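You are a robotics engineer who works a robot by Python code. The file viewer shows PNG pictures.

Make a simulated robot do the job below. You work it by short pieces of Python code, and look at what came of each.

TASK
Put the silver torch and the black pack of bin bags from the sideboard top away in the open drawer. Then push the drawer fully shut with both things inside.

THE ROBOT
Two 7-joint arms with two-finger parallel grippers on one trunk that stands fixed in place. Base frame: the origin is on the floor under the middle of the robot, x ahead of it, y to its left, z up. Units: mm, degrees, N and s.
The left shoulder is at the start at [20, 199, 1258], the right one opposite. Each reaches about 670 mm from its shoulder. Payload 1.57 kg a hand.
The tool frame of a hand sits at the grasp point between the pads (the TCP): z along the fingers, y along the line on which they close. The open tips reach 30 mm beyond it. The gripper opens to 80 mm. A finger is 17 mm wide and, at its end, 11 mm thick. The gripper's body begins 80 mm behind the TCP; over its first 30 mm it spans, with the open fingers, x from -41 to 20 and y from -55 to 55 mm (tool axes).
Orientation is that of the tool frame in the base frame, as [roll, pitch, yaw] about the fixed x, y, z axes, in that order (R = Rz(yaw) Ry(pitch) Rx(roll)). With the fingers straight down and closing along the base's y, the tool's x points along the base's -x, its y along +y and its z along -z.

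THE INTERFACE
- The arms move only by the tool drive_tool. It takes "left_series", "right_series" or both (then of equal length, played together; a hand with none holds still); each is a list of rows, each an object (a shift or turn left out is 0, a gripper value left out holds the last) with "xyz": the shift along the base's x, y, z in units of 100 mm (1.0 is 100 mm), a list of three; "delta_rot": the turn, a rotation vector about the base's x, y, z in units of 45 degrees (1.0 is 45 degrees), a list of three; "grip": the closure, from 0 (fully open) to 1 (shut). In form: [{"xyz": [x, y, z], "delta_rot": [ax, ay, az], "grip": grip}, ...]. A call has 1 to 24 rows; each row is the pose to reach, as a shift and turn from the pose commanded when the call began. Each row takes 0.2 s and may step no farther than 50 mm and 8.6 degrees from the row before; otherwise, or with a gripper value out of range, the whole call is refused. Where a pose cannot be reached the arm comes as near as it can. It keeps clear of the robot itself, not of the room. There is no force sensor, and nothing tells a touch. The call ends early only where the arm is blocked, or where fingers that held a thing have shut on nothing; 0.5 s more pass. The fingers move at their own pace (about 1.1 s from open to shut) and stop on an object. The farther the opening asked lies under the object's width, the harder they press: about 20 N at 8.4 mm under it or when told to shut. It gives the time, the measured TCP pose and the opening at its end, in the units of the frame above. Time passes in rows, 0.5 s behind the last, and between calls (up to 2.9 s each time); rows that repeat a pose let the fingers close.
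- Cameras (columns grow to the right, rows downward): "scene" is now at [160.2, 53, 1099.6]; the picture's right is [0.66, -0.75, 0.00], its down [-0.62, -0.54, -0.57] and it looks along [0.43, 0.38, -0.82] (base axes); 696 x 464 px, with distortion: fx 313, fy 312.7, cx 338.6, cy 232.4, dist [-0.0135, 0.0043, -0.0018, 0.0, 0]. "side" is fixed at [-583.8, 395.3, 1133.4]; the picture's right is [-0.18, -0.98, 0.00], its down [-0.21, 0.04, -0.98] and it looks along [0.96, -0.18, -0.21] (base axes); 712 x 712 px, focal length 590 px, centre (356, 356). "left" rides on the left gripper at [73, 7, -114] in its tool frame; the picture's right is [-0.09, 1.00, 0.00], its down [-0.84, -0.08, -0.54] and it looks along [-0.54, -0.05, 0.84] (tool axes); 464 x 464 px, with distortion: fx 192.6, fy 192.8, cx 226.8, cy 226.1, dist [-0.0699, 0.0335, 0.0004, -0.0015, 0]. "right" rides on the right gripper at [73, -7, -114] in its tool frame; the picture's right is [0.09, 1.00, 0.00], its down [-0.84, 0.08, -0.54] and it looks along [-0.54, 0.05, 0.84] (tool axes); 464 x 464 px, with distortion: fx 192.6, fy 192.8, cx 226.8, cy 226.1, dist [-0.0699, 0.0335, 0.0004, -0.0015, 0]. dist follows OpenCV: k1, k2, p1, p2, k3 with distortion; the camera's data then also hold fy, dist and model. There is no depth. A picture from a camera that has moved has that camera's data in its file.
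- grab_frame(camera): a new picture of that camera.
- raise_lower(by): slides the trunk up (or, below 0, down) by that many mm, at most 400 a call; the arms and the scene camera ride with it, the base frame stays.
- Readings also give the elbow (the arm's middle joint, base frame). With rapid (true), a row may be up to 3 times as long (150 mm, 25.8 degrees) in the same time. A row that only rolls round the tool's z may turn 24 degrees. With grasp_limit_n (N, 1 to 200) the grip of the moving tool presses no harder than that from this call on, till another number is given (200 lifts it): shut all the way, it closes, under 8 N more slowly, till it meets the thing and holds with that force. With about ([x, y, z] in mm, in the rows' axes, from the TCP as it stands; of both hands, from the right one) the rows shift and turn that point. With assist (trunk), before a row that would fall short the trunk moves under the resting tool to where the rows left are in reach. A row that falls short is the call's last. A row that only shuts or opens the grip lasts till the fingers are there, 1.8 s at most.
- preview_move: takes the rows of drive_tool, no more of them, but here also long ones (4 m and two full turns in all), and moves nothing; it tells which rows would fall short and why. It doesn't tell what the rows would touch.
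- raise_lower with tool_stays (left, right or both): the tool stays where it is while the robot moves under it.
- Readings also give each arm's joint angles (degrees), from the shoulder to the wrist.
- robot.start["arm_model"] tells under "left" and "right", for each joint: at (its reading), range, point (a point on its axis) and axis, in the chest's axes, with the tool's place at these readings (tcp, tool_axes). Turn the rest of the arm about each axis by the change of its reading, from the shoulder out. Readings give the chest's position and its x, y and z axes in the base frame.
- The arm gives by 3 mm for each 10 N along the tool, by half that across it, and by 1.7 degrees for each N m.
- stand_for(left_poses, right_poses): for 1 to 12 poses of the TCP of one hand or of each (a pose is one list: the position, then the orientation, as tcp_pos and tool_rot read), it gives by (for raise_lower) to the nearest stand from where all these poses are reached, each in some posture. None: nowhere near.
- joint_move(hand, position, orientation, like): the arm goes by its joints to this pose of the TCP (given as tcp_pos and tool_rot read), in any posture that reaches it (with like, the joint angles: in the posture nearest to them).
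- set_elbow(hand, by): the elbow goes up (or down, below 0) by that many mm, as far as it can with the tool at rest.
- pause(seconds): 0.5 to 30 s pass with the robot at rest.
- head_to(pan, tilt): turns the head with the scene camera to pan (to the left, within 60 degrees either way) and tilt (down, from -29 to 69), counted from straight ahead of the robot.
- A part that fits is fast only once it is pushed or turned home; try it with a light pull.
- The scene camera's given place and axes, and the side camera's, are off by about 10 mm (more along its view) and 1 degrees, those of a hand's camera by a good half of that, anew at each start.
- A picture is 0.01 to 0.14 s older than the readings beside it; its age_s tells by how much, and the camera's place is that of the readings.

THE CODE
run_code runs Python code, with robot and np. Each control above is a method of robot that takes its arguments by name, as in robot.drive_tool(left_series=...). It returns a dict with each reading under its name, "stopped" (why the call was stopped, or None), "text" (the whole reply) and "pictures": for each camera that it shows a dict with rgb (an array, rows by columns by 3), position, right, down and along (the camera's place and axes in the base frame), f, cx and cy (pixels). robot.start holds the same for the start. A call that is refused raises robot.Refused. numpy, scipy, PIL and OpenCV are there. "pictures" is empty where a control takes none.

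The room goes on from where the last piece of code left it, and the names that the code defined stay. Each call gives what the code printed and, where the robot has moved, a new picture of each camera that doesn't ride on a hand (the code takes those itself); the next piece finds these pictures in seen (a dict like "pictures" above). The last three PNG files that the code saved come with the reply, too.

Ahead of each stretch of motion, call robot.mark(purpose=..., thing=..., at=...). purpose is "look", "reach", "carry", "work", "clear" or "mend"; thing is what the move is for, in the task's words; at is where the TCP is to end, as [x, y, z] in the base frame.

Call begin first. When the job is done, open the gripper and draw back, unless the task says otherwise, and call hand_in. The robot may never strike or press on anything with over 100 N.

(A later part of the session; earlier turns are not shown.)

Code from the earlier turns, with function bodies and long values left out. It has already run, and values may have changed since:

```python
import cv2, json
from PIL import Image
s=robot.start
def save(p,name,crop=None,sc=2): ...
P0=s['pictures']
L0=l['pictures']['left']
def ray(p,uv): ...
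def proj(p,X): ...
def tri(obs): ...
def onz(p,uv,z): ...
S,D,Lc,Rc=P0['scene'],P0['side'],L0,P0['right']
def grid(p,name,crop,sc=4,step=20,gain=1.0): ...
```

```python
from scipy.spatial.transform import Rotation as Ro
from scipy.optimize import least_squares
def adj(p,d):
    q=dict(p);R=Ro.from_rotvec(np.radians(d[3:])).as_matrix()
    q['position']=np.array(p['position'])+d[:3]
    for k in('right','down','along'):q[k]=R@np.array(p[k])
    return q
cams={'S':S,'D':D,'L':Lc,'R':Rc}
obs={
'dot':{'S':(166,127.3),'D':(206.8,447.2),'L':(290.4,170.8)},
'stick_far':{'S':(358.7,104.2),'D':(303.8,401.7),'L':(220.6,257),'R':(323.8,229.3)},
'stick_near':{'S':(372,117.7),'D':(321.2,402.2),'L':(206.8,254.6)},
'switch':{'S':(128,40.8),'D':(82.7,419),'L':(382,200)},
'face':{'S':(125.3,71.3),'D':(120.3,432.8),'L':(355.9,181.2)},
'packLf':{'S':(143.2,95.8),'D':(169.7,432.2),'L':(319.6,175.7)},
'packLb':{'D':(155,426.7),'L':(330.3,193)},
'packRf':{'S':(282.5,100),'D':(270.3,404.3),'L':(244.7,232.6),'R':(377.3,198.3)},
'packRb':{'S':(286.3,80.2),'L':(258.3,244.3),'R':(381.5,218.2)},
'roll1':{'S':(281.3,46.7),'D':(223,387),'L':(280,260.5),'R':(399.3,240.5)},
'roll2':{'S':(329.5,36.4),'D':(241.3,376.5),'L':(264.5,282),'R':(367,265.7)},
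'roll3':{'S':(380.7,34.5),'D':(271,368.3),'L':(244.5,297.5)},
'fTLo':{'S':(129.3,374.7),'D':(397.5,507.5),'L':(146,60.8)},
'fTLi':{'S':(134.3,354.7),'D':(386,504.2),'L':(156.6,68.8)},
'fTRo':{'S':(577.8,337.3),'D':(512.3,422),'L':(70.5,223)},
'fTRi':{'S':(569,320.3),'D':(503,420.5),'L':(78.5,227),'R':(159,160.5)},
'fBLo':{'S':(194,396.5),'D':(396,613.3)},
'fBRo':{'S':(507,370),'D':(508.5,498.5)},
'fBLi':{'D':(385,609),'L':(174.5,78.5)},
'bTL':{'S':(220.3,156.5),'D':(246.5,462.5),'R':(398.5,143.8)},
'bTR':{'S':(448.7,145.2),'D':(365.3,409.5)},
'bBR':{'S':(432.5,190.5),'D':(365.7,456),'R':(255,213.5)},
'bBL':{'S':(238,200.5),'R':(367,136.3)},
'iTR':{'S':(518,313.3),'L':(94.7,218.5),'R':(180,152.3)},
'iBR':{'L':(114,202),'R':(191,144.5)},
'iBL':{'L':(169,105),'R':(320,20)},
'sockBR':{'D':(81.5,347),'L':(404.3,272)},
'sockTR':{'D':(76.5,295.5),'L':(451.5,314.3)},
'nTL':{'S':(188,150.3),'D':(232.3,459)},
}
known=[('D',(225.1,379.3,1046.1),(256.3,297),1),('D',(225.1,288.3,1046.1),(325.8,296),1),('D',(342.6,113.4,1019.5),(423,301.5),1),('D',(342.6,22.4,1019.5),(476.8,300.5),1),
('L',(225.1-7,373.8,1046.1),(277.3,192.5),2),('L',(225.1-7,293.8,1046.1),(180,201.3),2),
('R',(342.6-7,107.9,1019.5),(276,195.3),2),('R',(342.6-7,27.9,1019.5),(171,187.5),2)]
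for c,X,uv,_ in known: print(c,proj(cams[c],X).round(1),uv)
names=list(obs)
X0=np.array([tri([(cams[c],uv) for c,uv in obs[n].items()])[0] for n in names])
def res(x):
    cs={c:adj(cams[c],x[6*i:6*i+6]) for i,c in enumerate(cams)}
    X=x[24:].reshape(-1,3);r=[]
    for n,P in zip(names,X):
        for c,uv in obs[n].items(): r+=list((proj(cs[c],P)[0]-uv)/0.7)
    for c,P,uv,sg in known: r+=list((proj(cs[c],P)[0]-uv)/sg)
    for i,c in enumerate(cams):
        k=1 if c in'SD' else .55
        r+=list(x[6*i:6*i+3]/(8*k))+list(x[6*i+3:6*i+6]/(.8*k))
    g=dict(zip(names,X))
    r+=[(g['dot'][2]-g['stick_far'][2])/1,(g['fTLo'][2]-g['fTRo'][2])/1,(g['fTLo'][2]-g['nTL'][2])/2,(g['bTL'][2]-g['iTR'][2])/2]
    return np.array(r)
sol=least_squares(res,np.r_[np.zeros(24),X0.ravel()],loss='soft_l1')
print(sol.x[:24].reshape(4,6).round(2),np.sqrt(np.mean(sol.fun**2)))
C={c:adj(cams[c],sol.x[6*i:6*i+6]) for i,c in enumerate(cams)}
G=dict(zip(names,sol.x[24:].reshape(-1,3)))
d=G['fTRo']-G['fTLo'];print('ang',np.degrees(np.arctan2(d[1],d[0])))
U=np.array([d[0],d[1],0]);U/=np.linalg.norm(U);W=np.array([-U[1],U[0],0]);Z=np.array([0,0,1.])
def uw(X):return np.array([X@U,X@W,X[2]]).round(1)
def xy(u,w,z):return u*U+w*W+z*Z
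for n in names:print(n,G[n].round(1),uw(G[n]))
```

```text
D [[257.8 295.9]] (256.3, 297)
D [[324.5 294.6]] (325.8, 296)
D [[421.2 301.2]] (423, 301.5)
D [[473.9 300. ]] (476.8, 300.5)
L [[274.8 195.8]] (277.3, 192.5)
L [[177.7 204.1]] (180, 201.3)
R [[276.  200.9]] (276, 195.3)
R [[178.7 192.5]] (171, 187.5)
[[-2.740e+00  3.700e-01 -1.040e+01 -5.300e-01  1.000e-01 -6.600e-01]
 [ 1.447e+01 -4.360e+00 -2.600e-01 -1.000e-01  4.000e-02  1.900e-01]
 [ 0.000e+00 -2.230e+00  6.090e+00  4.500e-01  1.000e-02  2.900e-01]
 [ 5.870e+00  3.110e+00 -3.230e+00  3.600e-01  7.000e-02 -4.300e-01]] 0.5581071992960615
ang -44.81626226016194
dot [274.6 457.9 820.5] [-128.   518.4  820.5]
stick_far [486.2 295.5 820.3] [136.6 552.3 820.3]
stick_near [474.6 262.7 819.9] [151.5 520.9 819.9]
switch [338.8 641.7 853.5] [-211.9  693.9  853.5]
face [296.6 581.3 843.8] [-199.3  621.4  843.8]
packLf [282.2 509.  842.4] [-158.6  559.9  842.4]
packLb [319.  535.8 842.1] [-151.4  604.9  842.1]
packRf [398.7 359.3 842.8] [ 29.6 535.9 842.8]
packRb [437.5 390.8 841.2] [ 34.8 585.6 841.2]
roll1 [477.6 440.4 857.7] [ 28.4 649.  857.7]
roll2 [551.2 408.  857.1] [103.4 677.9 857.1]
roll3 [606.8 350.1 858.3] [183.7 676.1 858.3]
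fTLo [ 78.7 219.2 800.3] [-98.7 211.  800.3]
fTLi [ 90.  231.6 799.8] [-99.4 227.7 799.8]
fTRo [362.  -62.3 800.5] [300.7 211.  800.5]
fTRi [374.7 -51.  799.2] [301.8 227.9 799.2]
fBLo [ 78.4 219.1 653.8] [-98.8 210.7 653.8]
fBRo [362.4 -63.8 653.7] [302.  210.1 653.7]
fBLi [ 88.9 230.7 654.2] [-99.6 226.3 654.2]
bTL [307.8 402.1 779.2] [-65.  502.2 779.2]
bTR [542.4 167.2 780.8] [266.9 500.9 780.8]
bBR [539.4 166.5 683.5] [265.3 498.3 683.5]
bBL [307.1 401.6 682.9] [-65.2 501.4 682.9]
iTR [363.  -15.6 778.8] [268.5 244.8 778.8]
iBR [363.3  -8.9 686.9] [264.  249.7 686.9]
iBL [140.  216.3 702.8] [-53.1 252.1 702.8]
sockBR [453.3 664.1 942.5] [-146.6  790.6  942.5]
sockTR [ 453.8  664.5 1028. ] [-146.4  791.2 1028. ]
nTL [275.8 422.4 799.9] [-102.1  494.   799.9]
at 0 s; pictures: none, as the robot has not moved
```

```python
def onw(p,uv,w):
    o,v=ray(p,uv);return o+v*(w-o@W)/(v@W)
def onu(p,uv,u):
    o,v=ray(p,uv);return o+v*(u-o@U)/(v@U)
cS,cD,cL,cR=[C[k] for k in 'SDLR']
print('edge',uw(onz(cS,(100,143),820)),uw(onz(cS,(380,129.5),820)),uw(onz(cD,(462.5,353),820)))
print('wall base',uw(onz(cS,(100,35.5),820)),uw(onz(cS,(220,31.5),820)),uw(onz(cL,(430,195),820)),uw(onz(cL,(345,250),820)))
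print('wall top',uw(onw(cD,(0,167),798)),uw(onw(cD,(366,198),798)))
for z in(1190,1200,1210):
  print('shelf front lower',z,uw(onz(cD,(0,134),z)),uw(onz(cD,(150,153),z)),uw(onz(cD,(430,189),z)))
print('torch tail')
print(uw(tri([(cS,(133.5,32.5)),(cD,(34,427)),(cL,(403.5,208.5))])[0]),tri([(cS,(133.5,32.5)),(cD,(34,427)),(cL,(403.5,208.5))]))
for uv in[(50,418),(50,438),(85,420),(85,441),(103,416.5),(103,447.5),(120,418.5),(120,448),(31,427)]:print(uv,uw(onu(cD,uv,-210)))
for uv in[(382,187),(409,203),(371,199),(397,215),(363,170),(379,184),(345,186),(364,198.5)]:print(uv,uw(onz(cL,uv,838)))
print('bottle',uw(onz(cS,(30,80),820)),uw(onz(cS,(56,64),820)),uw(onz(cS,(64,40),820)),uw(onz(cL,(434,138),820)))
print('pack top',uw(tri([(cS,(248,68)),(cL,(268.5,235)),(cR,(416,205))])[0]))
print('pack bottom',uw(onz(cS,(175,105),826)),uw(onz(cS,(260,107),826)))
grid(D,'a.png',(10,380,290,470),5,gain=1.6,step=10)
```

```text
edge [-206.2  493.2  820. ] [158.7 493.8 820. ] [716.5 495.6 820. ]
wall base [-309.1  795.4  820. ] [-93.3 795.7 820. ] [-294.6  798.1  820. ] [-86.5 790.3 820. ]
wall top [-238.5  798.  1220.3] [ 714.7  798.  1218.2]
shelf front lower 1190 [-488.1  271.3 1190. ] [-379.1  272.1 1190. ] [  97.7  280.9 1190. ]
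shelf front lower 1200 [-454.4  340.7 1200. ] [-326.2  341.8 1200. ] [ 234.4  352.2 1200. ]
shelf front lower 1210 [-420.8  410.3 1210. ] [-273.5  411.4 1210. ] [ 371.1  423.3 1210. ]
torch tail
[-240.7  779.6  830.1] (array([378.7, 722.7, 830.1]), [0.8, 3.2, 2.7])
(50, 418) [-210.   792.7  836.4]
(50, 438) [-210.   799.7  801.1]
(85, 420) [-210.   691.7  852.1]
(85, 441) [-210.   697.4  817.5]
(103, 416.5) [-210.   643.5  866.5]
(103, 447.5) [-210.   650.8  817.2]
(120, 418.5) [-210.   601.8  871.3]
(120, 448) [-210.   608.   825.7]
(31, 427) [-210.   857.4  808.6]
(382, 187) [-229.7  680.3  838. ]
(409, 203) [-250.7  761.8  838. ]
(371, 199) [-201.3  688.   838. ]
(397, 215) [-220.5  771.7  838. ]
(363, 170) [-221.7  617.5  838. ]
(379, 184) [-228.7  669.3  838. ]
(345, 186) [-180.4  618.9  838. ]
(364, 198.5) [-191.9  675.1  838. ]
bottle [-366.3  652.3  820. ] [-346.4  698.6  820. ] [-367.2  782.3  820. ] [-341.8  677.6  820. ]
pack top [-10.1 564.8 871.3]
pack bottom [-122.7  560.3  826. ] [ -3.1 546.8 826. ]
at 0 s; pictures: a.png
```

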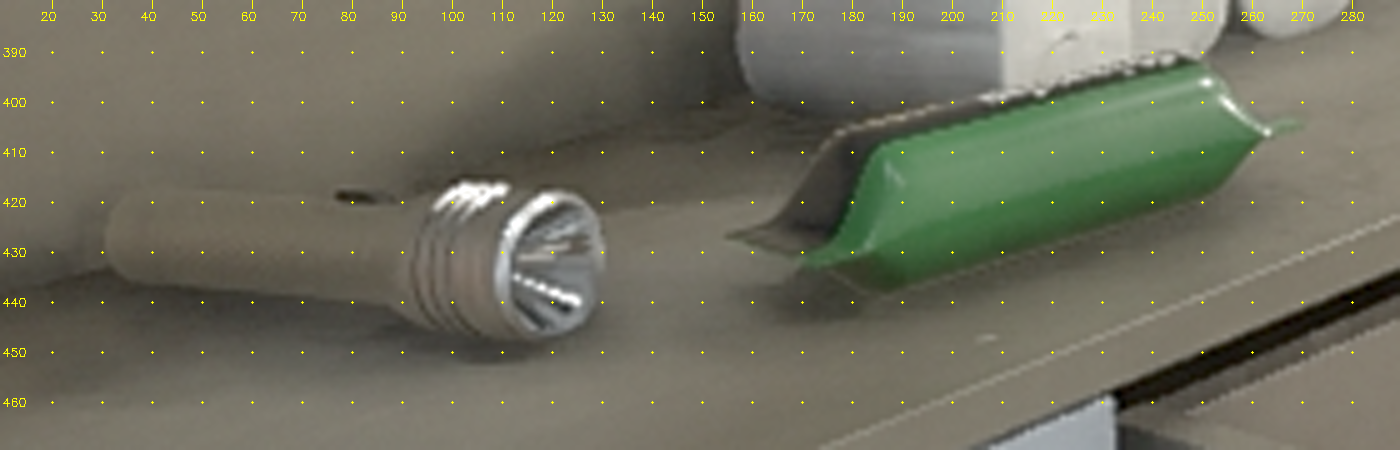

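```python
def rot(az,t):
    a=np.array([np.cos(np.radians(az)),np.sin(np.radians(az)),0]);t=np.radians(t)
    z=np.sin(t)*a-np.cos(t)*Z;x=-np.cos(t)*a-np.sin(t)*Z
    return Ro.from_matrix(np.stack([x,np.cross(z,x),z],1))
def pose(p,R):return [float(v) for v in np.r_[p,R.as_euler('xyz',degrees=True)]]
for t in(20,25,28,32):
    print(t,robot.stand_for(left_poses=[pose(xy(-214,682,855),rot(59,t))])['text'])
ps=[pose(xy(-214,682,855),rot(59,28)),pose(xy(-208,655,910),rot(59,28)),pose(xy(115,425,718),rot(-45,28)),pose(xy(115,425,860),rot(-45,28)),pose(xy(-61,571,856),rot(-51,0)),pose(xy(60,320,719),rot(-45,0)),pose(xy(60,320,860),rot(-45,0))]
print(robot.stand_for(left_poses=ps))
AM=s['arm_model']
def fk(h,q):
    m=AM[h];R=np.eye(3);T=np.zeros(3);pts=[]
    for i in range(7):
        p=np.array(m['point'][i]);a=np.array(m['axis'][i]);pts.append(R@p+T)
        Ri=Ro.from_rotvec(a/np.linalg.norm(a)*np.radians(q[i]-m['at'][i])).as_matrix()
        T=T+R@(p-Ri@p);R=R@Ri
    return R@np.array(m['tcp'])+T,R@np.array(m['tool_axes']).T,np.array(pts)
for e in(2,15,25,35,45,60,144):
    q=list(AM['right']['at']);q[3]=e;pts=fk('right',q)[2];print(e,np.linalg.norm(pts[5]-pts[1]))
for p in ps:
    wr=np.array(p[:3])-210*Ro.from_euler('xyz',p[3:],degrees=True).as_matrix()[:,2]
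    print(uw(wr),[round(np.linalg.norm(wr-[21,199,1258-d])) for d in(120,150,180)])
```

```text
20 by: None
25 by: None
28 by: -200.0
32 by: -200.0
{'stopped': None, 'text': 'by: -200.0', 'by': -200.0, 'pictures': {}}
2 460.76091596208084
15 462.83516181603585
25 460.38664293982356
35 454.43989887853144
45 445.0404116680221
60 424.63170560211034
144 192.81689108343897
[-190.5  586.3 1040.4] [446, 440, 437]
[-184.5  559.3 1095.4] [410, 408, 408]
[ 16.4 425.3 903.4] [384, 367, 351]
[  16.4  425.3 1045.4] [318, 311, 306]
[ -61.  571. 1066.] [426, 422, 420]
[ 60. 320. 929.] [324, 305, 289]
[  60.  320. 1070.] [257, 250, 248]
at 0 s; pictures: scene, side
```

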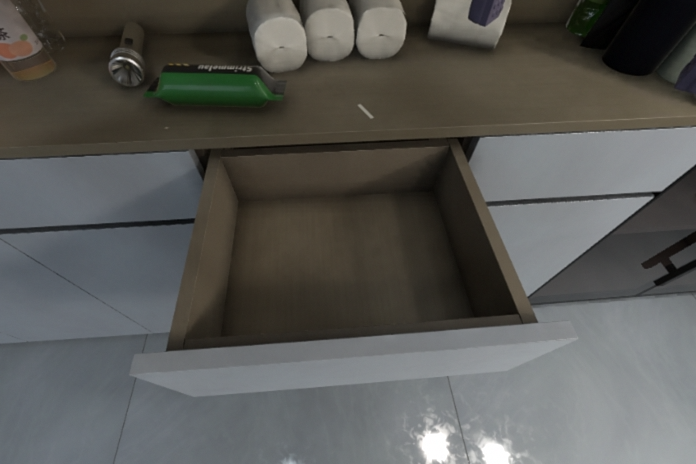

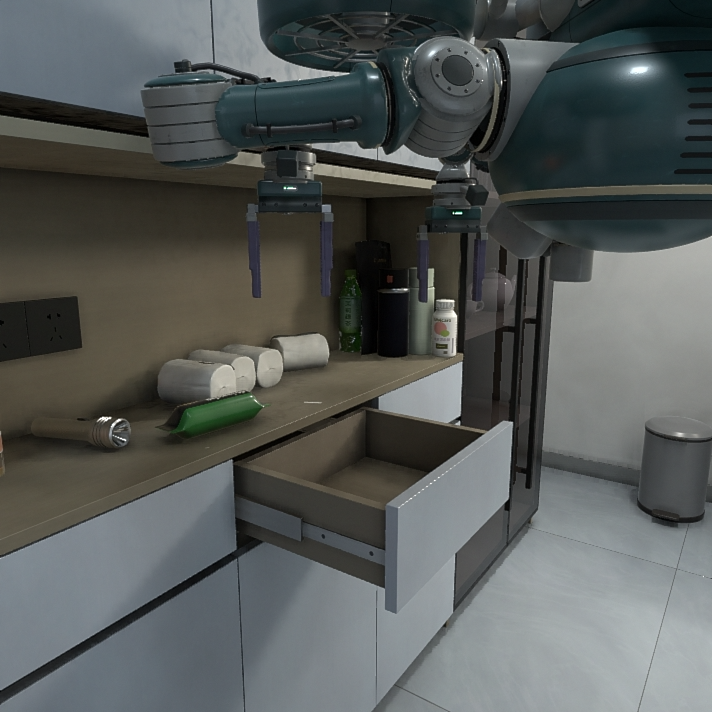

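```python
from scipy.interpolate import PchipInterpolator
st=robot.start
def cur(h='left'):return np.array(st[h+'_tcp_pos'],float),Ro.from_euler('xyz',st[h+'_tool_rot'],degrees=True)
def row(p,R,p0,R0,g=None):
    r={'xyz':[float(v) for v in (p-p0)/100],'delta_rot':[float(v) for v in (R*R0.inv()).as_rotvec(degrees=True)/45]}
    if g is not None:r['grip']=float(np.clip(g,0,1))
    return r
def path(wps,p0,R0,g0=None,step=36,ang=7.5):
    P=np.array([p0]+[w[0] for w in wps]);V=np.array([np.zeros(3)]+[(w[1]*R0.inv()).as_rotvec(degrees=True) for w in wps])
    t=np.r_[0,np.cumsum(np.maximum(np.linalg.norm(np.diff(P,axis=0),axis=1)/step,np.linalg.norm(np.diff(V,axis=0),axis=1)/ang))]
    cols=[P,V]
    if g0 is not None: cols.append(np.array([[g0]]+[[w[2]] for w in wps]))
    f=PchipInterpolator(t,np.hstack(cols));tt=np.linspace(0,t[-1],600);F=f(tt)
    L=np.r_[0,np.cumsum(np.maximum(np.linalg.norm(np.diff(F[:,:3],axis=0),axis=1)/step,np.linalg.norm(np.diff(F[:,3:6],axis=0),axis=1)/ang))]
    n=int(np.ceil(L[-1]+1.2));wt=np.ones(n);wt[0]=.55;wt[-1]=.45
    if n>3:wt[-2]=.8
    F=f(np.interp(np.cumsum(wt)/wt.sum()*L[-1],L,tt))
    return [(v[:3],Ro.from_rotvec(v[3:6],degrees=True)*R0,(v[6] if g0 is not None else None)) for v in F]
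def rows(pl,p0,R0):return [row(p,R,p0,R0,g) for p,R,g in pl]
p0,R0=cur()
for dz in(160,):
    q0=p0-dz*Z
    seq=[(xy(-208,655,910),rot(59,30)),(xy(-214,682,855),rot(59,30)),(xy(-205,640,930),rot(59,30)),(xy(-120,440,930),rot(20,30)),(xy(115,410,860),rot(-45,30)),(xy(115,420,718),rot(-45,30)),(xy(100,410,880),rot(-45,30)),(xy(-61,571,930),rot(-51,0)),(xy(-61,571,856),rot(-51,0)),(xy(60,320,860),rot(-45,0)),(xy(60,320,719),rot(-45,0))]
    print(robot.preview_move(left_series=[row(p,R,q0,R0) for p,R in seq])['text'])
    print(robot.preview_move(right_series=[{'xyz':[0,0,dz/100]}])['text'])
```

```text
every row is in reach
right hand would fall short: row 1 (row 1: the arm would meet the robot's body; short by 49.0 mm and 0.0 degrees; the last pose is in reach with the trunk moved by 100.0 mm; with assist the robot looks for a place from which the rows are in reach)
at 0 s; pictures: scene, side
```

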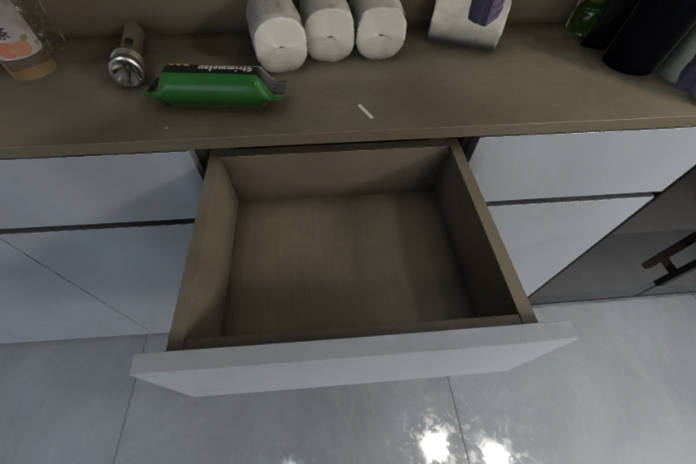

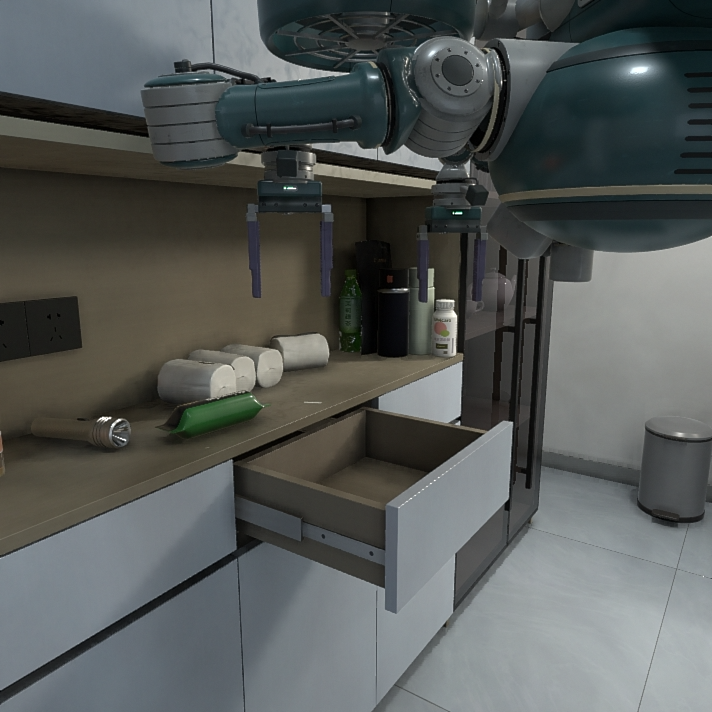

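```python
def show(r):
    print('stopped',r['stopped'],'t',r['clock'])
    for h in('left','right'):
        print(h,r[h+'_tcp_pos'],uw(np.array(r[h+'_tcp_pos'])),r[h+'_tool_rot'],'open',r[h+'_opening'],'elbow',uw(np.array(r[h+'_elbow'])),r[h+'_joint angles'])
    print(r['chest position'])
def first(p0,R0):
    pl=path([(xy(-168,520,922),rot(34,17)),(xy(-207,653,912),rot(59,30))],p0,R0)
    n=len(pl);k=np.arange(1,n+1)/n;k=k*k*(3-2*k)
    return rows(pl,p0,R0),[{'xyz':[0.1*float(v),-1.7*float(v),0]} for v in k]
p0,R0=cur()
a,b=first(p0-160*Z,R0)
t=robot.preview_move(left_series=a,right_series=b)['text'];print(t,len(a))
if t.startswith('every'):
    robot.mark(purpose='reach',thing='silver torch',at=[float(v) for v in xy(-207,653,912)])
    st=robot.raise_lower(by=-160);show(st)
    if not st['stopped']:
        a,b=first(*cur())
        st=robot.drive_tool(left_series=a,right_series=b);show(st)
        L1=robot.grab_frame(camera='left')['pictures']['left'];st1=st
        grid(L1,'a.png',(0,0,464,464),2.5,gain=1.4)
```

```text
every row is in reach 11
stopped None t 2.6
left [222.7, 335.3, 916.4] [-78.4 394.8 916.4] [180.0, 0.0, 180.0] open 80.0 elbow [-284.8  332.5 1073. ] [-20.0, 82.2, 31.9, 128.8, 91.6, -103.7, 35.5]
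right [342.0, 68.2, 891.2] [194.5 289.4 891.2] [-179.9, 0.0, -180.0] open 79.9 elbow [ 270.    81.9 1081.3] [84.3, -9.6, -80.9, 63.8, -99.5, 96.4, -107.6]
[-0.7, -1.2, 1099.0]
stopped None t 5.3
left [316.5, 607.4, 910.1] [-203.6  654.   910.1] [179.7, 29.8, -121.1] open 80.0 elbow [-269.8  351.1 1112.7] [-33.4, 94.7, 26.7, 73.2, 72.9, -64.4, 50.5]
right [350.9, -102.3, 888.7] [321.  174.8 888.7] [180.0, 0.0, -180.0] open 79.9 elbow [ 374.4  -38.6 1070.5] [81.7, 29.0, -78.4, 96.7, -96.4, 98.3, -113.6]
[0.7, -0.3, 1098.2]
at 5 s; pictures: scene, side, a.png
```

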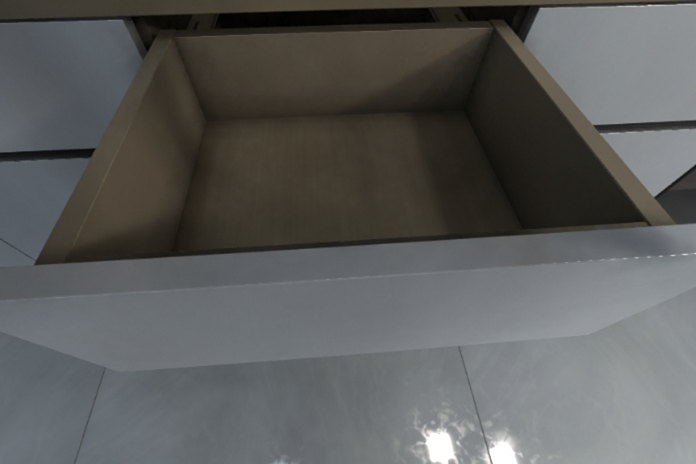

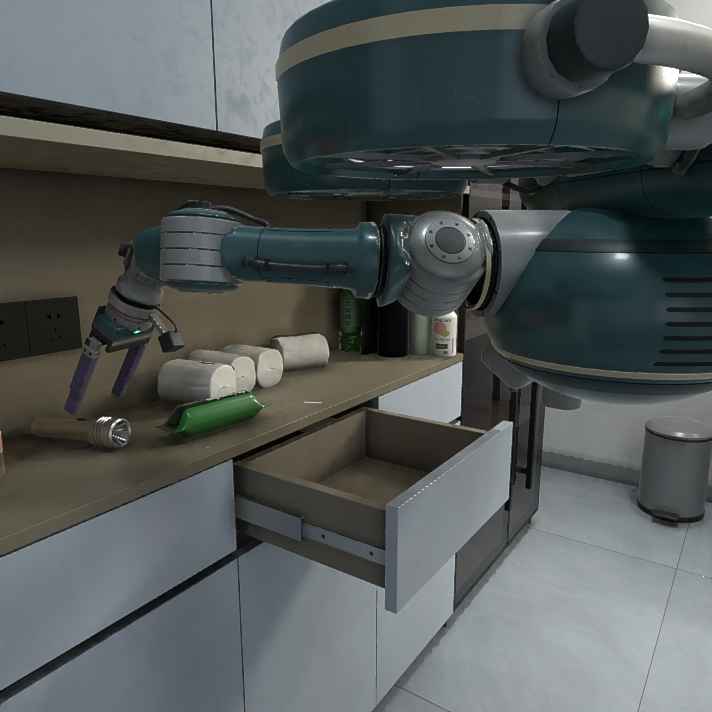

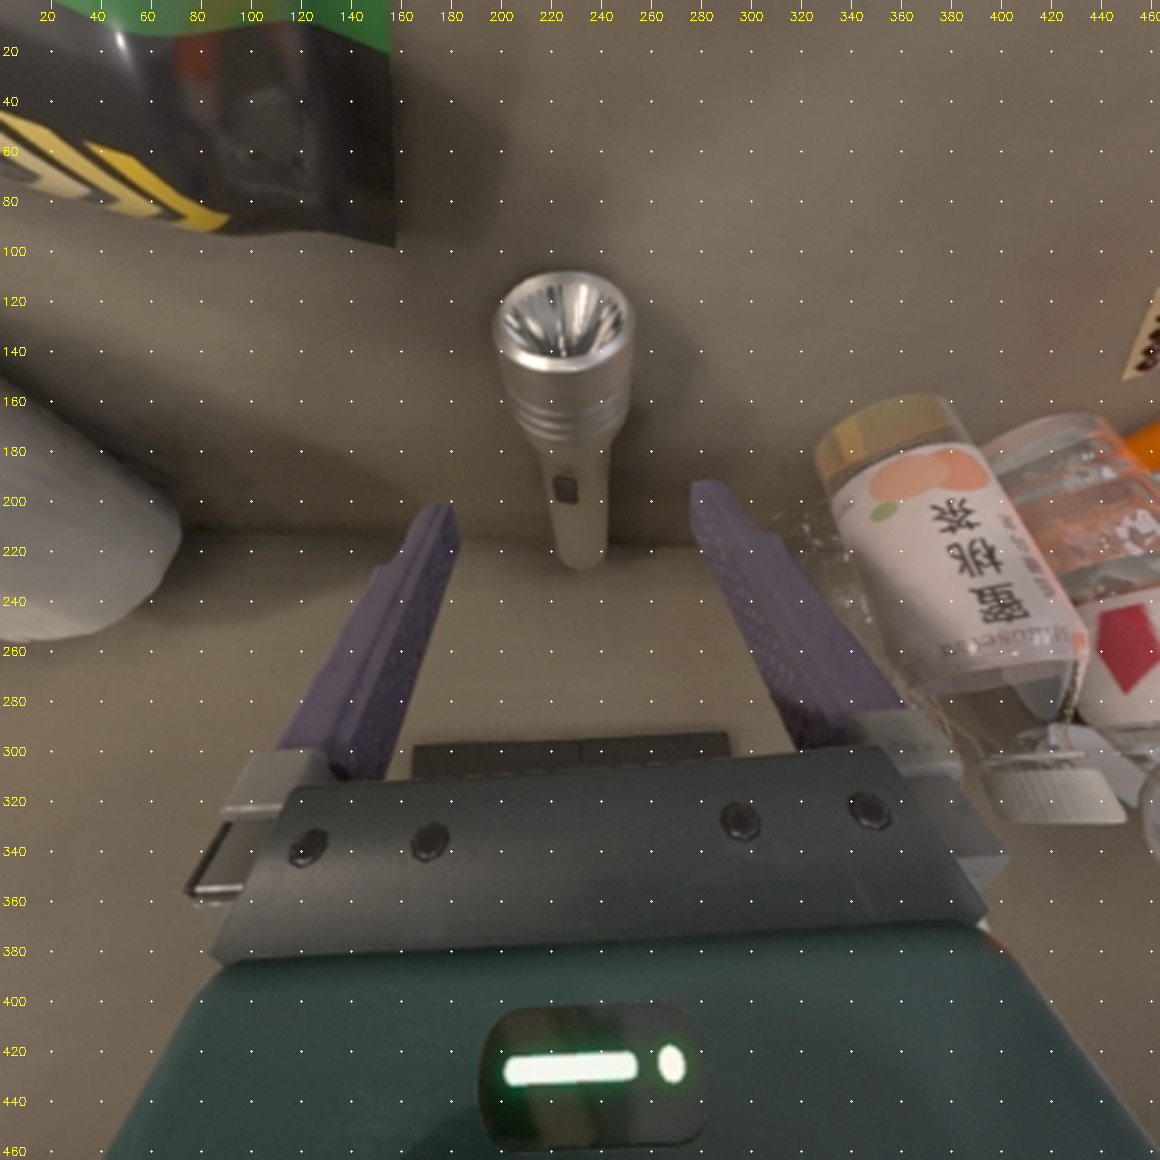

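```python
S1,D1=seen['scene'],seen['side']
grid(L1,'a.png',(140,80,300,240),6,gain=1.2,step=10)
grid(D1,'b.png',(20,290,220,460),6,gain=1.5,step=10)
grid(S1,'c.png',(100,0,696,280),2.4,gain=1.6)
```

```text
at 5 s; pictures: a.png, b.png, c.png
```

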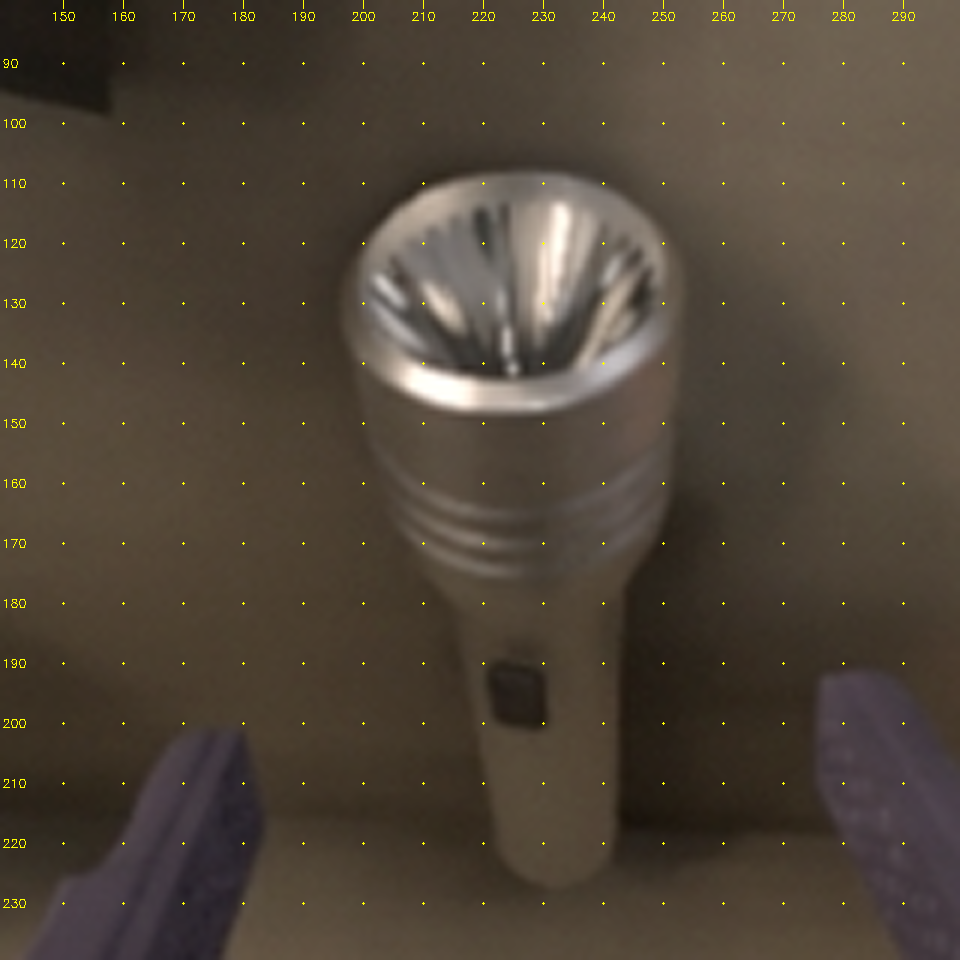

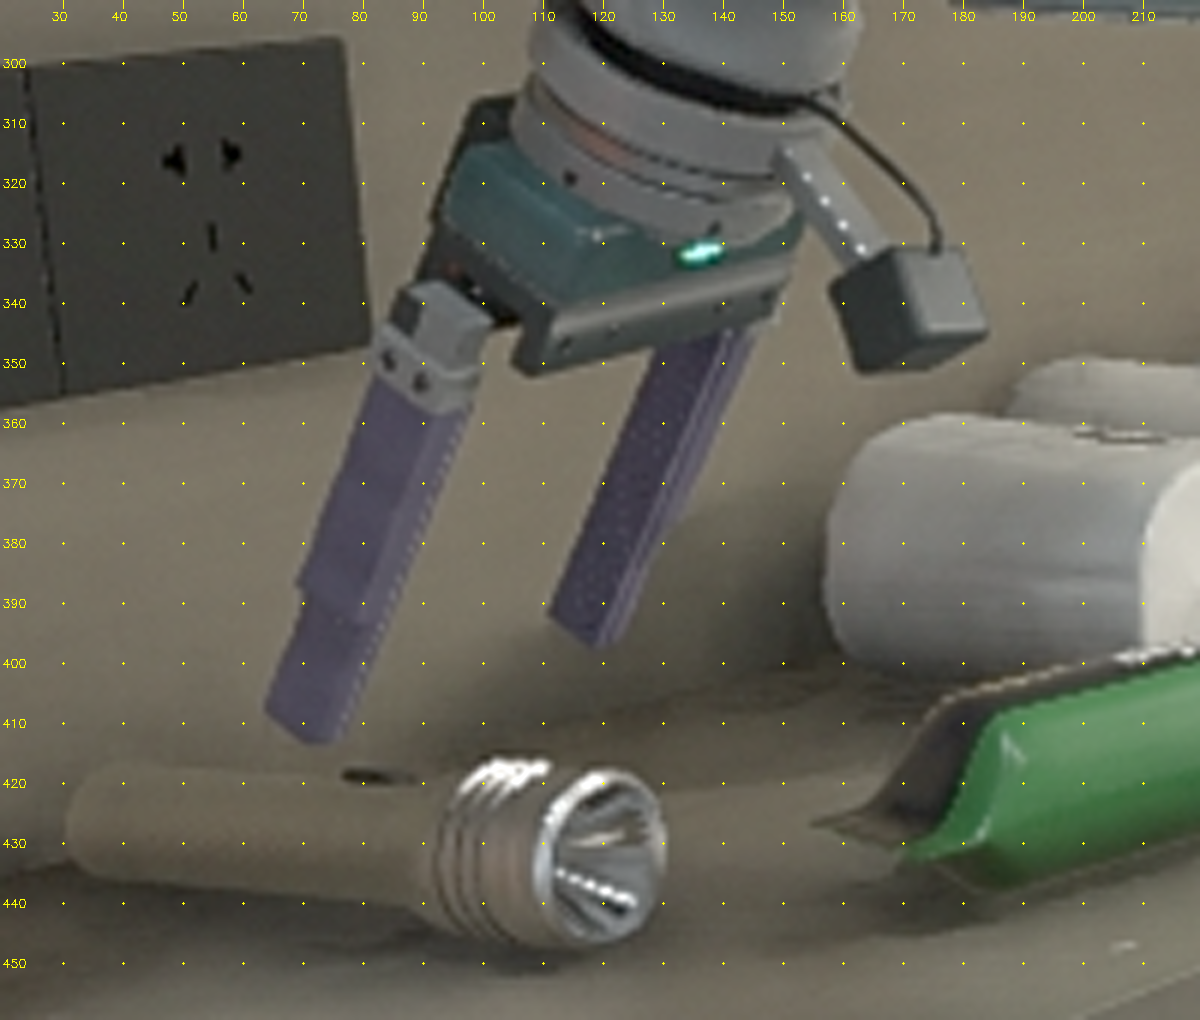

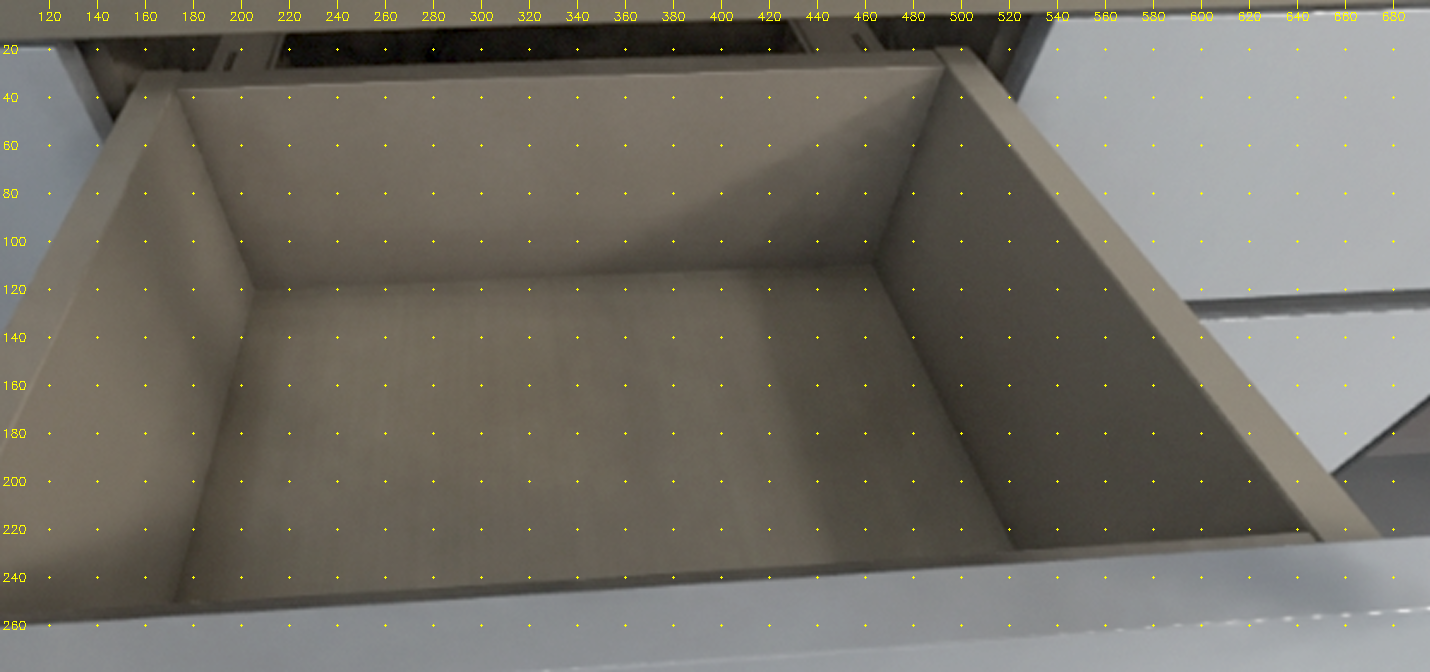

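```python
def adjc(p,d):
    B=np.stack([p['right'],p['down'],p['along']],1)
    return adj(p,np.r_[B@d[:3],B@d[3:]])
views={'S':S,'D':D,'L':Lc,'R':Rc,'L1':L1,'S1':S1}
obs['switch']['L1']=(225.7,195.3);obs['face']['L1']=(224.8,126);obs['packLb']['L1']=(158,98.5);obs['sockBR']['L1']=(165,297.8)
obs['bTL']['S1']=(173.5,37);obs['bTR']['S1']=(492.5,26.7);obs['bBL']['S1']=(205,120.5);obs['bBR']['S1']=(464,109);obs['iTR']['S1']=(645,220.5);obs['nTL']['S1']=(123,17.5)
p1,R1=cur()
known=known[:8]+[('D',p1+R1.apply([0,45.5,30]),(69.5,410.3),1),('D',p1+R1.apply([0,-45.5,30]),(116.7,394.7),1)]
X0=np.array([G[n] for n in names])
def res(x):
    cs={c:adjc(v,x[6*'SDLR'.index(c[0]):][:6]) for c,v in views.items()}
    X=x[24:].reshape(-1,3);r=[]
    for n,P in zip(names,X):
        for c,uv in obs[n].items(): r+=list((proj(cs[c],P)[0]-uv)/(0.7 if len(c)==1 else 1.2))
    for c,P,uv,sg in known: r+=list((proj(cs[c],P)[0]-uv)/sg)
    for i,c in enumerate('SDLR'):
        k=1 if c in'SD' else .55
        r+=list(x[6*i:6*i+3]/(8*k))+list(x[6*i+3:6*i+6]/(.8*k))
    g=dict(zip(names,X))
    r+=[(g['dot'][2]-g['stick_far'][2])/1,(g['fTLo'][2]-g['fTRo'][2])/1,(g['fTLo'][2]-g['nTL'][2])/2,(g['bTL'][2]-g['iTR'][2])/2]
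    return np.array(r)
sol=least_squares(res,np.r_[np.zeros(24),X0.ravel()],loss='soft_l1')
print(sol.x[:24].reshape(4,6).round(2),np.sqrt(np.mean(sol.fun**2)))
E=dict(zip('SDLR',sol.x[:24].reshape(4,6)))
C={c:adjc(v,E[c[0]]) for c,v in views.items()}
G=dict(zip(names,sol.x[24:].reshape(-1,3)))
for n in names:print(n,G[n].round(1),uw(G[n]))
for c,X,uv,_ in known: print(c,proj(C[c],X).round(1),uv)
for a_,b_,z in[((216.3,183),(243.3,181),839),((219,200),(243,199),837),((222,219),(242.5,218),835),((200,147),(252,145),842),((204.5,164),(251,162),841)]:
    A,B=onz(C['L1'],a_,z),onz(C['L1'],b_,z);print(uw((A+B)/2),np.linalg.norm(A-B).round(1),R1.inv().apply((A+B)/2-p1).round(1))
```

```text
[[-3.02  8.05  6.94 -0.27  0.74  0.44]
 [ 0.32 -1.09 12.27  0.09 -0.1   0.03]
 [-1.92  2.58 -6.37 -0.14  0.59  0.19]
 [ 2.37  3.25  5.17 -0.05  0.08  0.71]] 0.5854940184663894
dot [275.1 459.3 820.8] [-128.5  519.7  820.8]
stick_far [487.2 296.1 820.6] [136.9 553.4 820.6]
stick_near [475.5 263.2 820.2] [151.8 521.8 820.2]
switch [340.1 643.4 854.3] [-212.3  696.1  854.3]
face [297.3 582.7 844.3] [-199.8  622.9  844.3]
packLf [282.8 510.4 842.8] [-159.2  561.4  842.8]
packLb [321.1 538.9 842.3] [-152.   608.6  842.3]
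packRf [399.4 360.1 843.2] [ 29.5 536.9 843.2]
packRb [438.4 391.7 841.8] [ 34.9 586.9 841.8]
roll1 [478.7 441.3 858.4] [ 28.5 650.4 858.4]
roll2 [552.5 408.6 858. ] [103.9 679.3 858. ]
roll3 [608.2 350.5 859.2] [184.4 677.3 859.2]
fTLo [ 78.2 220.4 799.6] [-99.9 211.5 799.6]
fTLi [ 89.6 232.8 799.1] [-100.6  228.3  799.1]
fTRo [362.1 -62.7 799.7] [301.  210.8 799.7]
fTRi [374.8 -51.4 798.5] [302.1 227.8 798.5]
fBLo [ 78.4 220.6 652.6] [-99.9 211.7 652.6]
fBRo [362.8 -63.9 652.4] [302.4 210.4 652.4]
fBLi [ 88.9 232.2 653.1] [-100.6  227.4  653.1]
bTL [308.5 403.4 779. ] [-65.4 503.6 779. ]
bTR [544.1 167.5 780.1] [267.9 502.4 780.1]
bBR [542.4 166.2 682.4] [267.6 500.2 682.4]
bBL [308.5 405.9 679.1] [-67.3 505.4 679.1]
iTR [362.8 -15.6 778.7] [268.4 244.6 778.7]
iBR [363.5  -8.8 685.9] [264.1 249.9 685.9]
iBL [139.9 217.6 702.1] [-54.1 253.  702.1]
sockBR [454.7 665.3 944.3] [-146.4  792.4  944.3]
sockTR [ 454.6  665.6 1030. ] [-146.7  792.5 1030. ]
nTL [276.8 423.8 799.8] [-102.3  495.8  799.8]
D [[257.1 296.8]] (256.3, 297)
D [[324.8 295.4]] (325.8, 296)
D [[422.9 302. ]] (423, 301.5)
D [[476.2 300.8]] (476.8, 300.5)
L [[273.  193.4]] (277.3, 192.5)
L [[179.6 201.6]] (180, 201.3)
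R [[274.  195.2]] (276, 195.3)
R [[173.4 187.7]] (171, 187.5)
D [[ 70.3 410.8]] (69.5, 410.3)
D [[116.9 394.7]] (116.7, 394.7)
[-216.9  692.8  839. ] 29.8 [-0.2  3.3 82. ]
[-225.1  728.2  837. ] 30.6 [-30.7   2.7 101.8]
[-237.   779.9  835. ] 31.2 [-75.7   1.9 129.9]
[-204.3  642.9  842. ] 45.0 [43.   3.  53.9]
[-209.4  663.3  841. ] 44.8 [25.3  3.1 65.2]
at 5 s; pictures: none, as the robot has not moved
```

```python
def L(v):return [float(x) for x in v]
p0,R0=cur()
pg,Rg=xy(-214.5,689,855),rot(58.5,30)
pl=path([(pg,Rg,0.3)],p0,R0,0.0,step=24)+[(pg,Rg,1.0)]
rs=rows(pl,p0,R0)
t=robot.preview_move(left_series=rs)['text'];print(t,len(rs))
if t.startswith('every'):
    robot.mark(purpose='reach',thing='silver torch',at=L(pg))
    st=robot.drive_tool(left_series=rs);show(st)
    L2=robot.grab_frame(camera='left')['pictures']['left'];st2=st
    grid(L2,'a.png',(0,0,464,464),2,gain=1.4)
    grid(robot.grab_frame(camera='side')['pictures']['side'],'b.png',(0,310,200,480),5,gain=1.5)
```

```text
every row is in reach 5
stopped None t 7.3
left [333.6, 638.8, 856.8] [-213.6  688.3  856.8] [-179.8, 30.3, -121.6] open 29.4 elbow [-218.1  377.2 1108.9] [-67.0, 109.2, 29.0, 49.9, 103.3, -40.7, 38.5]
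right [350.9, -102.1, 888.7] [320.9 174.9 888.7] [-179.9, 0.0, -180.0] open 79.9 elbow [ 374.2  -38.4 1073.9] [81.7, 29.0, -78.4, 96.6, -96.4, 98.3, -113.5]
[0.7, -0.3, 1098.2]
at 7 s; pictures: scene, side, a.png, b.png
```

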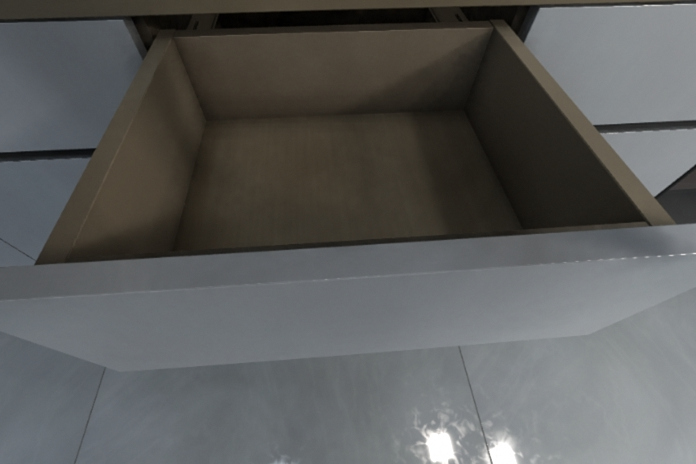

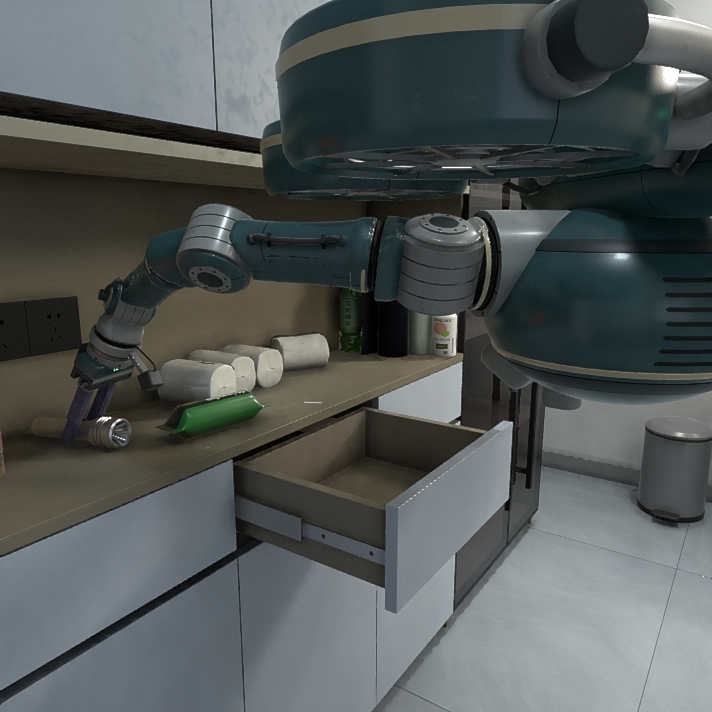

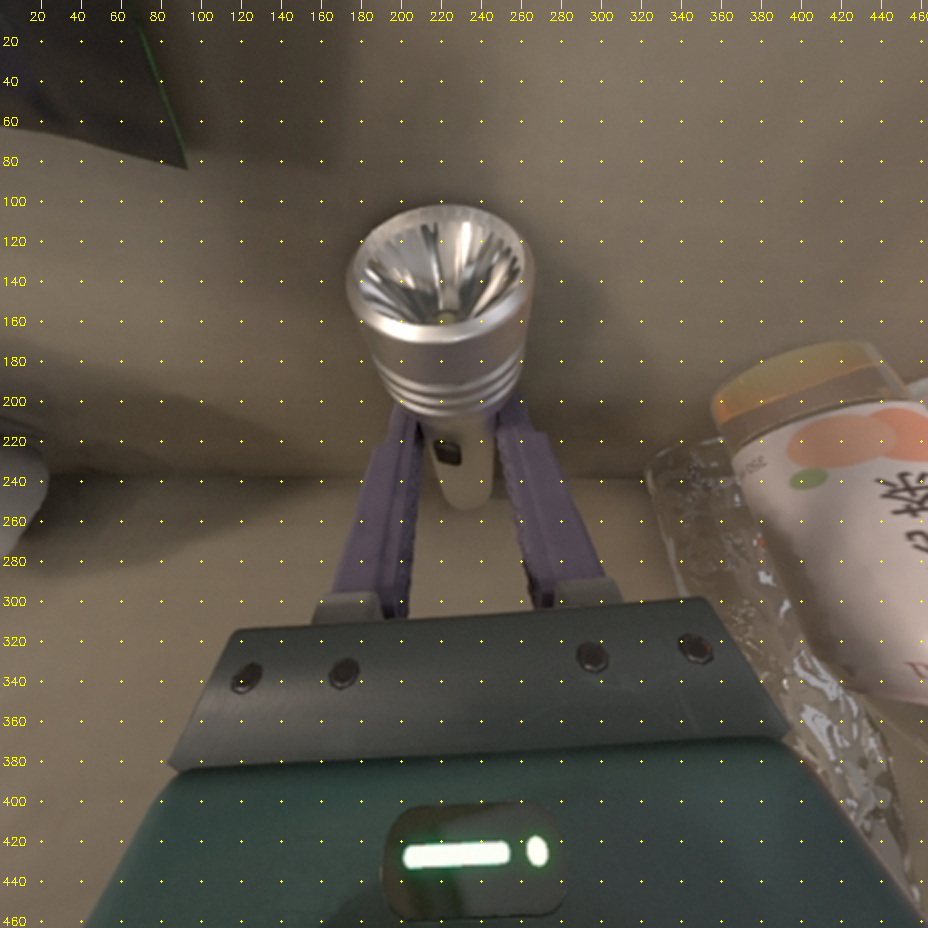

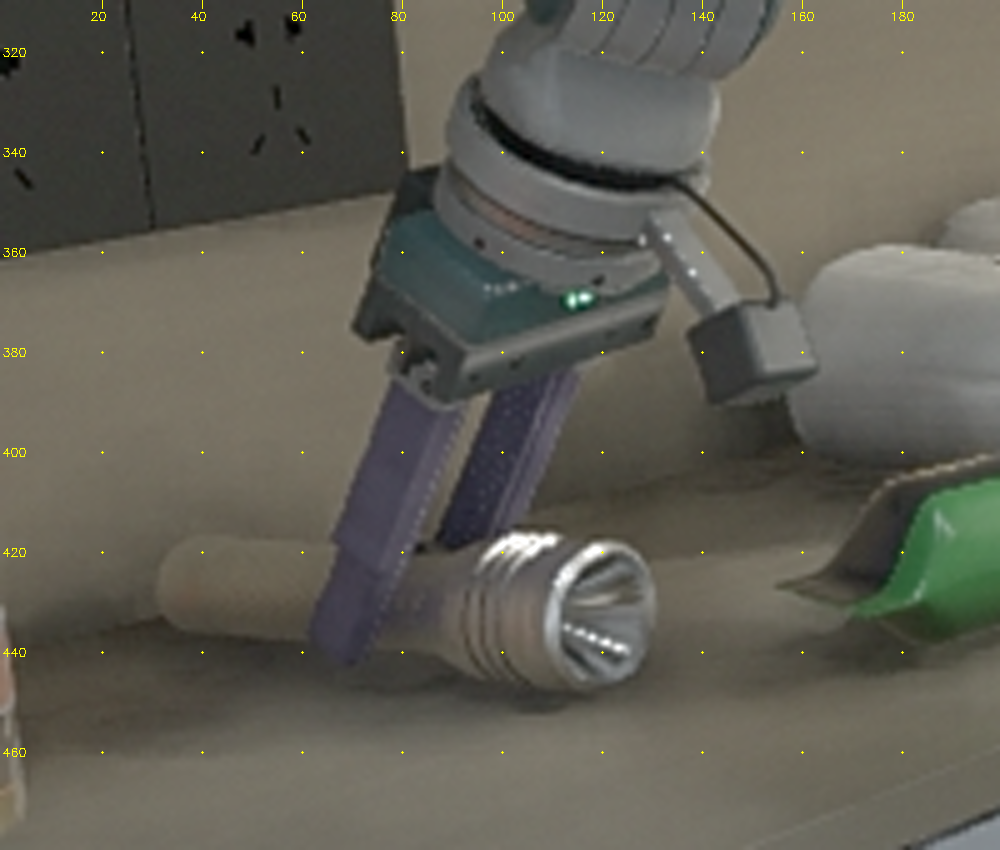

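```python
p0,R0=pg,Rg
wp=[(xy(-210,668,905),rot(58.5,30)),(xy(-180,590,935),rot(47,30)),(xy(-50,462,928),rot(2,30)),(xy(112,423,868),rot(-41,30)),(xy(127,422,800),rot(-45,30)),(xy(128,422,742),rot(-45,30))]
pl=path(wp,p0,R0,step=40,ang=8)
rs=rows(pl,p0,R0)
print(len(rs))
t=robot.preview_move(left_series=rs)['text'];print(t)
if t.startswith('every'):
    robot.mark(purpose='carry',thing='silver torch',at=L(xy(128,422,718)))
    st=robot.drive_tool(left_series=rs);show(st);pc,Rc_=wp[-1]
    L3=robot.grab_frame(camera='left')['pictures']['left'];st3=st
    grid(L3,'a.png',(0,0,464,464),2.5,gain=1.4)
    S3=robot.grab_frame(camera='scene')['pictures']['scene']
    grid(S3,'b.png',(160,0,520,260),3.5,gain=1.5)
```

```text
20
left hand would fall short: row 15, 16, 17, 18, 19, 20 (row 15: the arm would meet the robot's body; short by 28.0 mm and 6.0 degrees; another posture of the arm reaches the last pose; with assist the robot looks for a place from which the rows are in reach)
at 7 s; pictures: scene, side
```

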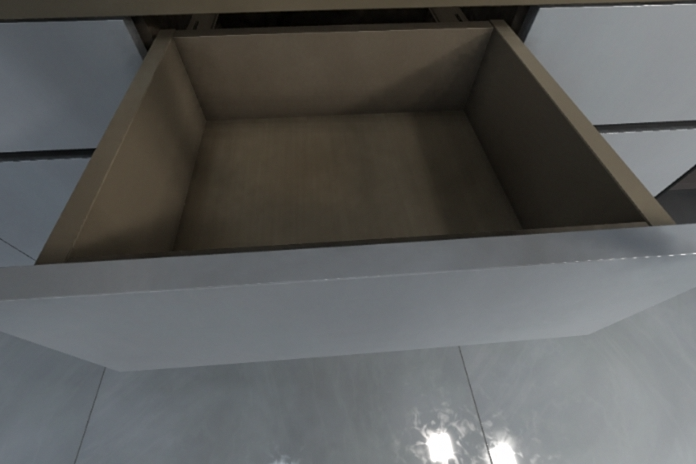

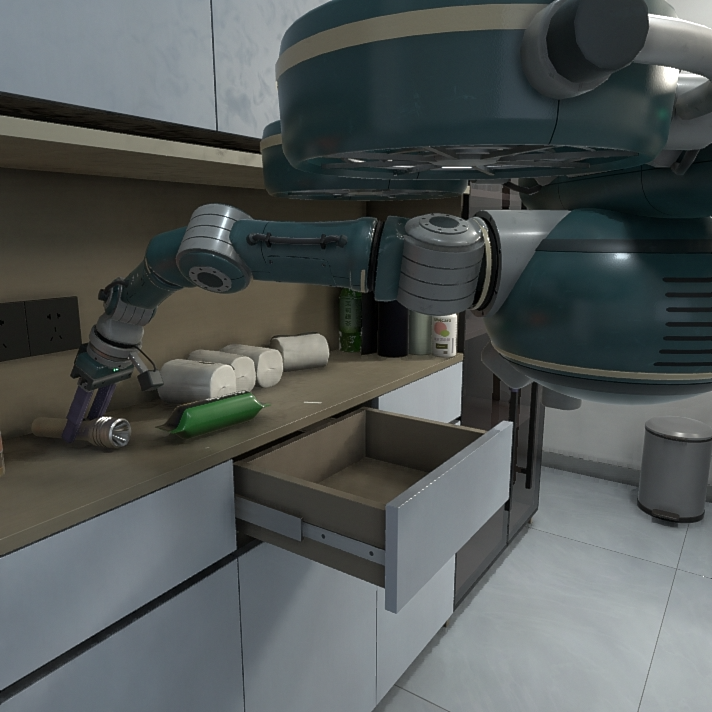

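```python
V={
'low':[(xy(-210,668,895),rot(58.5,30)),(xy(-205,570,905),rot(52,30)),(xy(-140,450,890),rot(20,30)),(xy(0,420,865),rot(-25,30)),(xy(115,422,815),rot(-45,30)),(xy(128,422,742),rot(-45,30))],
'late':[(xy(-210,668,905),rot(58.5,30)),(xy(-170,590,930),rot(50,30)),(xy(0,490,922),rot(15,30)),(xy(110,425,865),rot(-20,30)),(xy(127,420,800),rot(-36,30)),(xy(128,420,742),rot(-38,30))],
'mid':[(xy(-210,668,905),rot(58.5,30)),(xy(-180,590,925),rot(47,30)),(xy(-50,465,915),rot(2,30)),(xy(70,425,850),rot(-35,30)),(xy(122,422,790),rot(-45,30)),(xy(128,422,742),rot(-45,30))],
'upright':[(xy(-210,668,905),rot(58.5,30)),(xy(-180,590,935),rot(47,22)),(xy(-40,460,920),rot(2,15)),(xy(90,425,860),rot(-35,18)),(xy(125,422,790),rot(-45,26)),(xy(128,422,742),rot(-45,30))],
}
for k,w_ in V.items():
    rs=rows(path(w_,p0,R0,step=40,ang=8),p0,R0)
    print(k,len(rs),robot.preview_move(left_series=rs)['text'])
```

```text
low 20 every row is in reach
late 18 left hand would fall short: row 11, 13, 14, 15, 16, 17, 18 (row 11: the arm would meet the robot's body; short by 24.0 mm and 5.0 degrees; another posture of the arm reaches the last pose; with assist the robot looks for a place from which the rows are in reach)
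mid 19 every row is in reach
upright 19 left hand would fall short: row 13, 15, 16, 17, 18, 19 (row 13: the arm would meet the robot's body; short by 20.0 mm and 5.0 degrees; another posture of the arm reaches the last pose; with assist the robot looks for a place from which the rows are in reach)
at 7 s; pictures: scene, side
```

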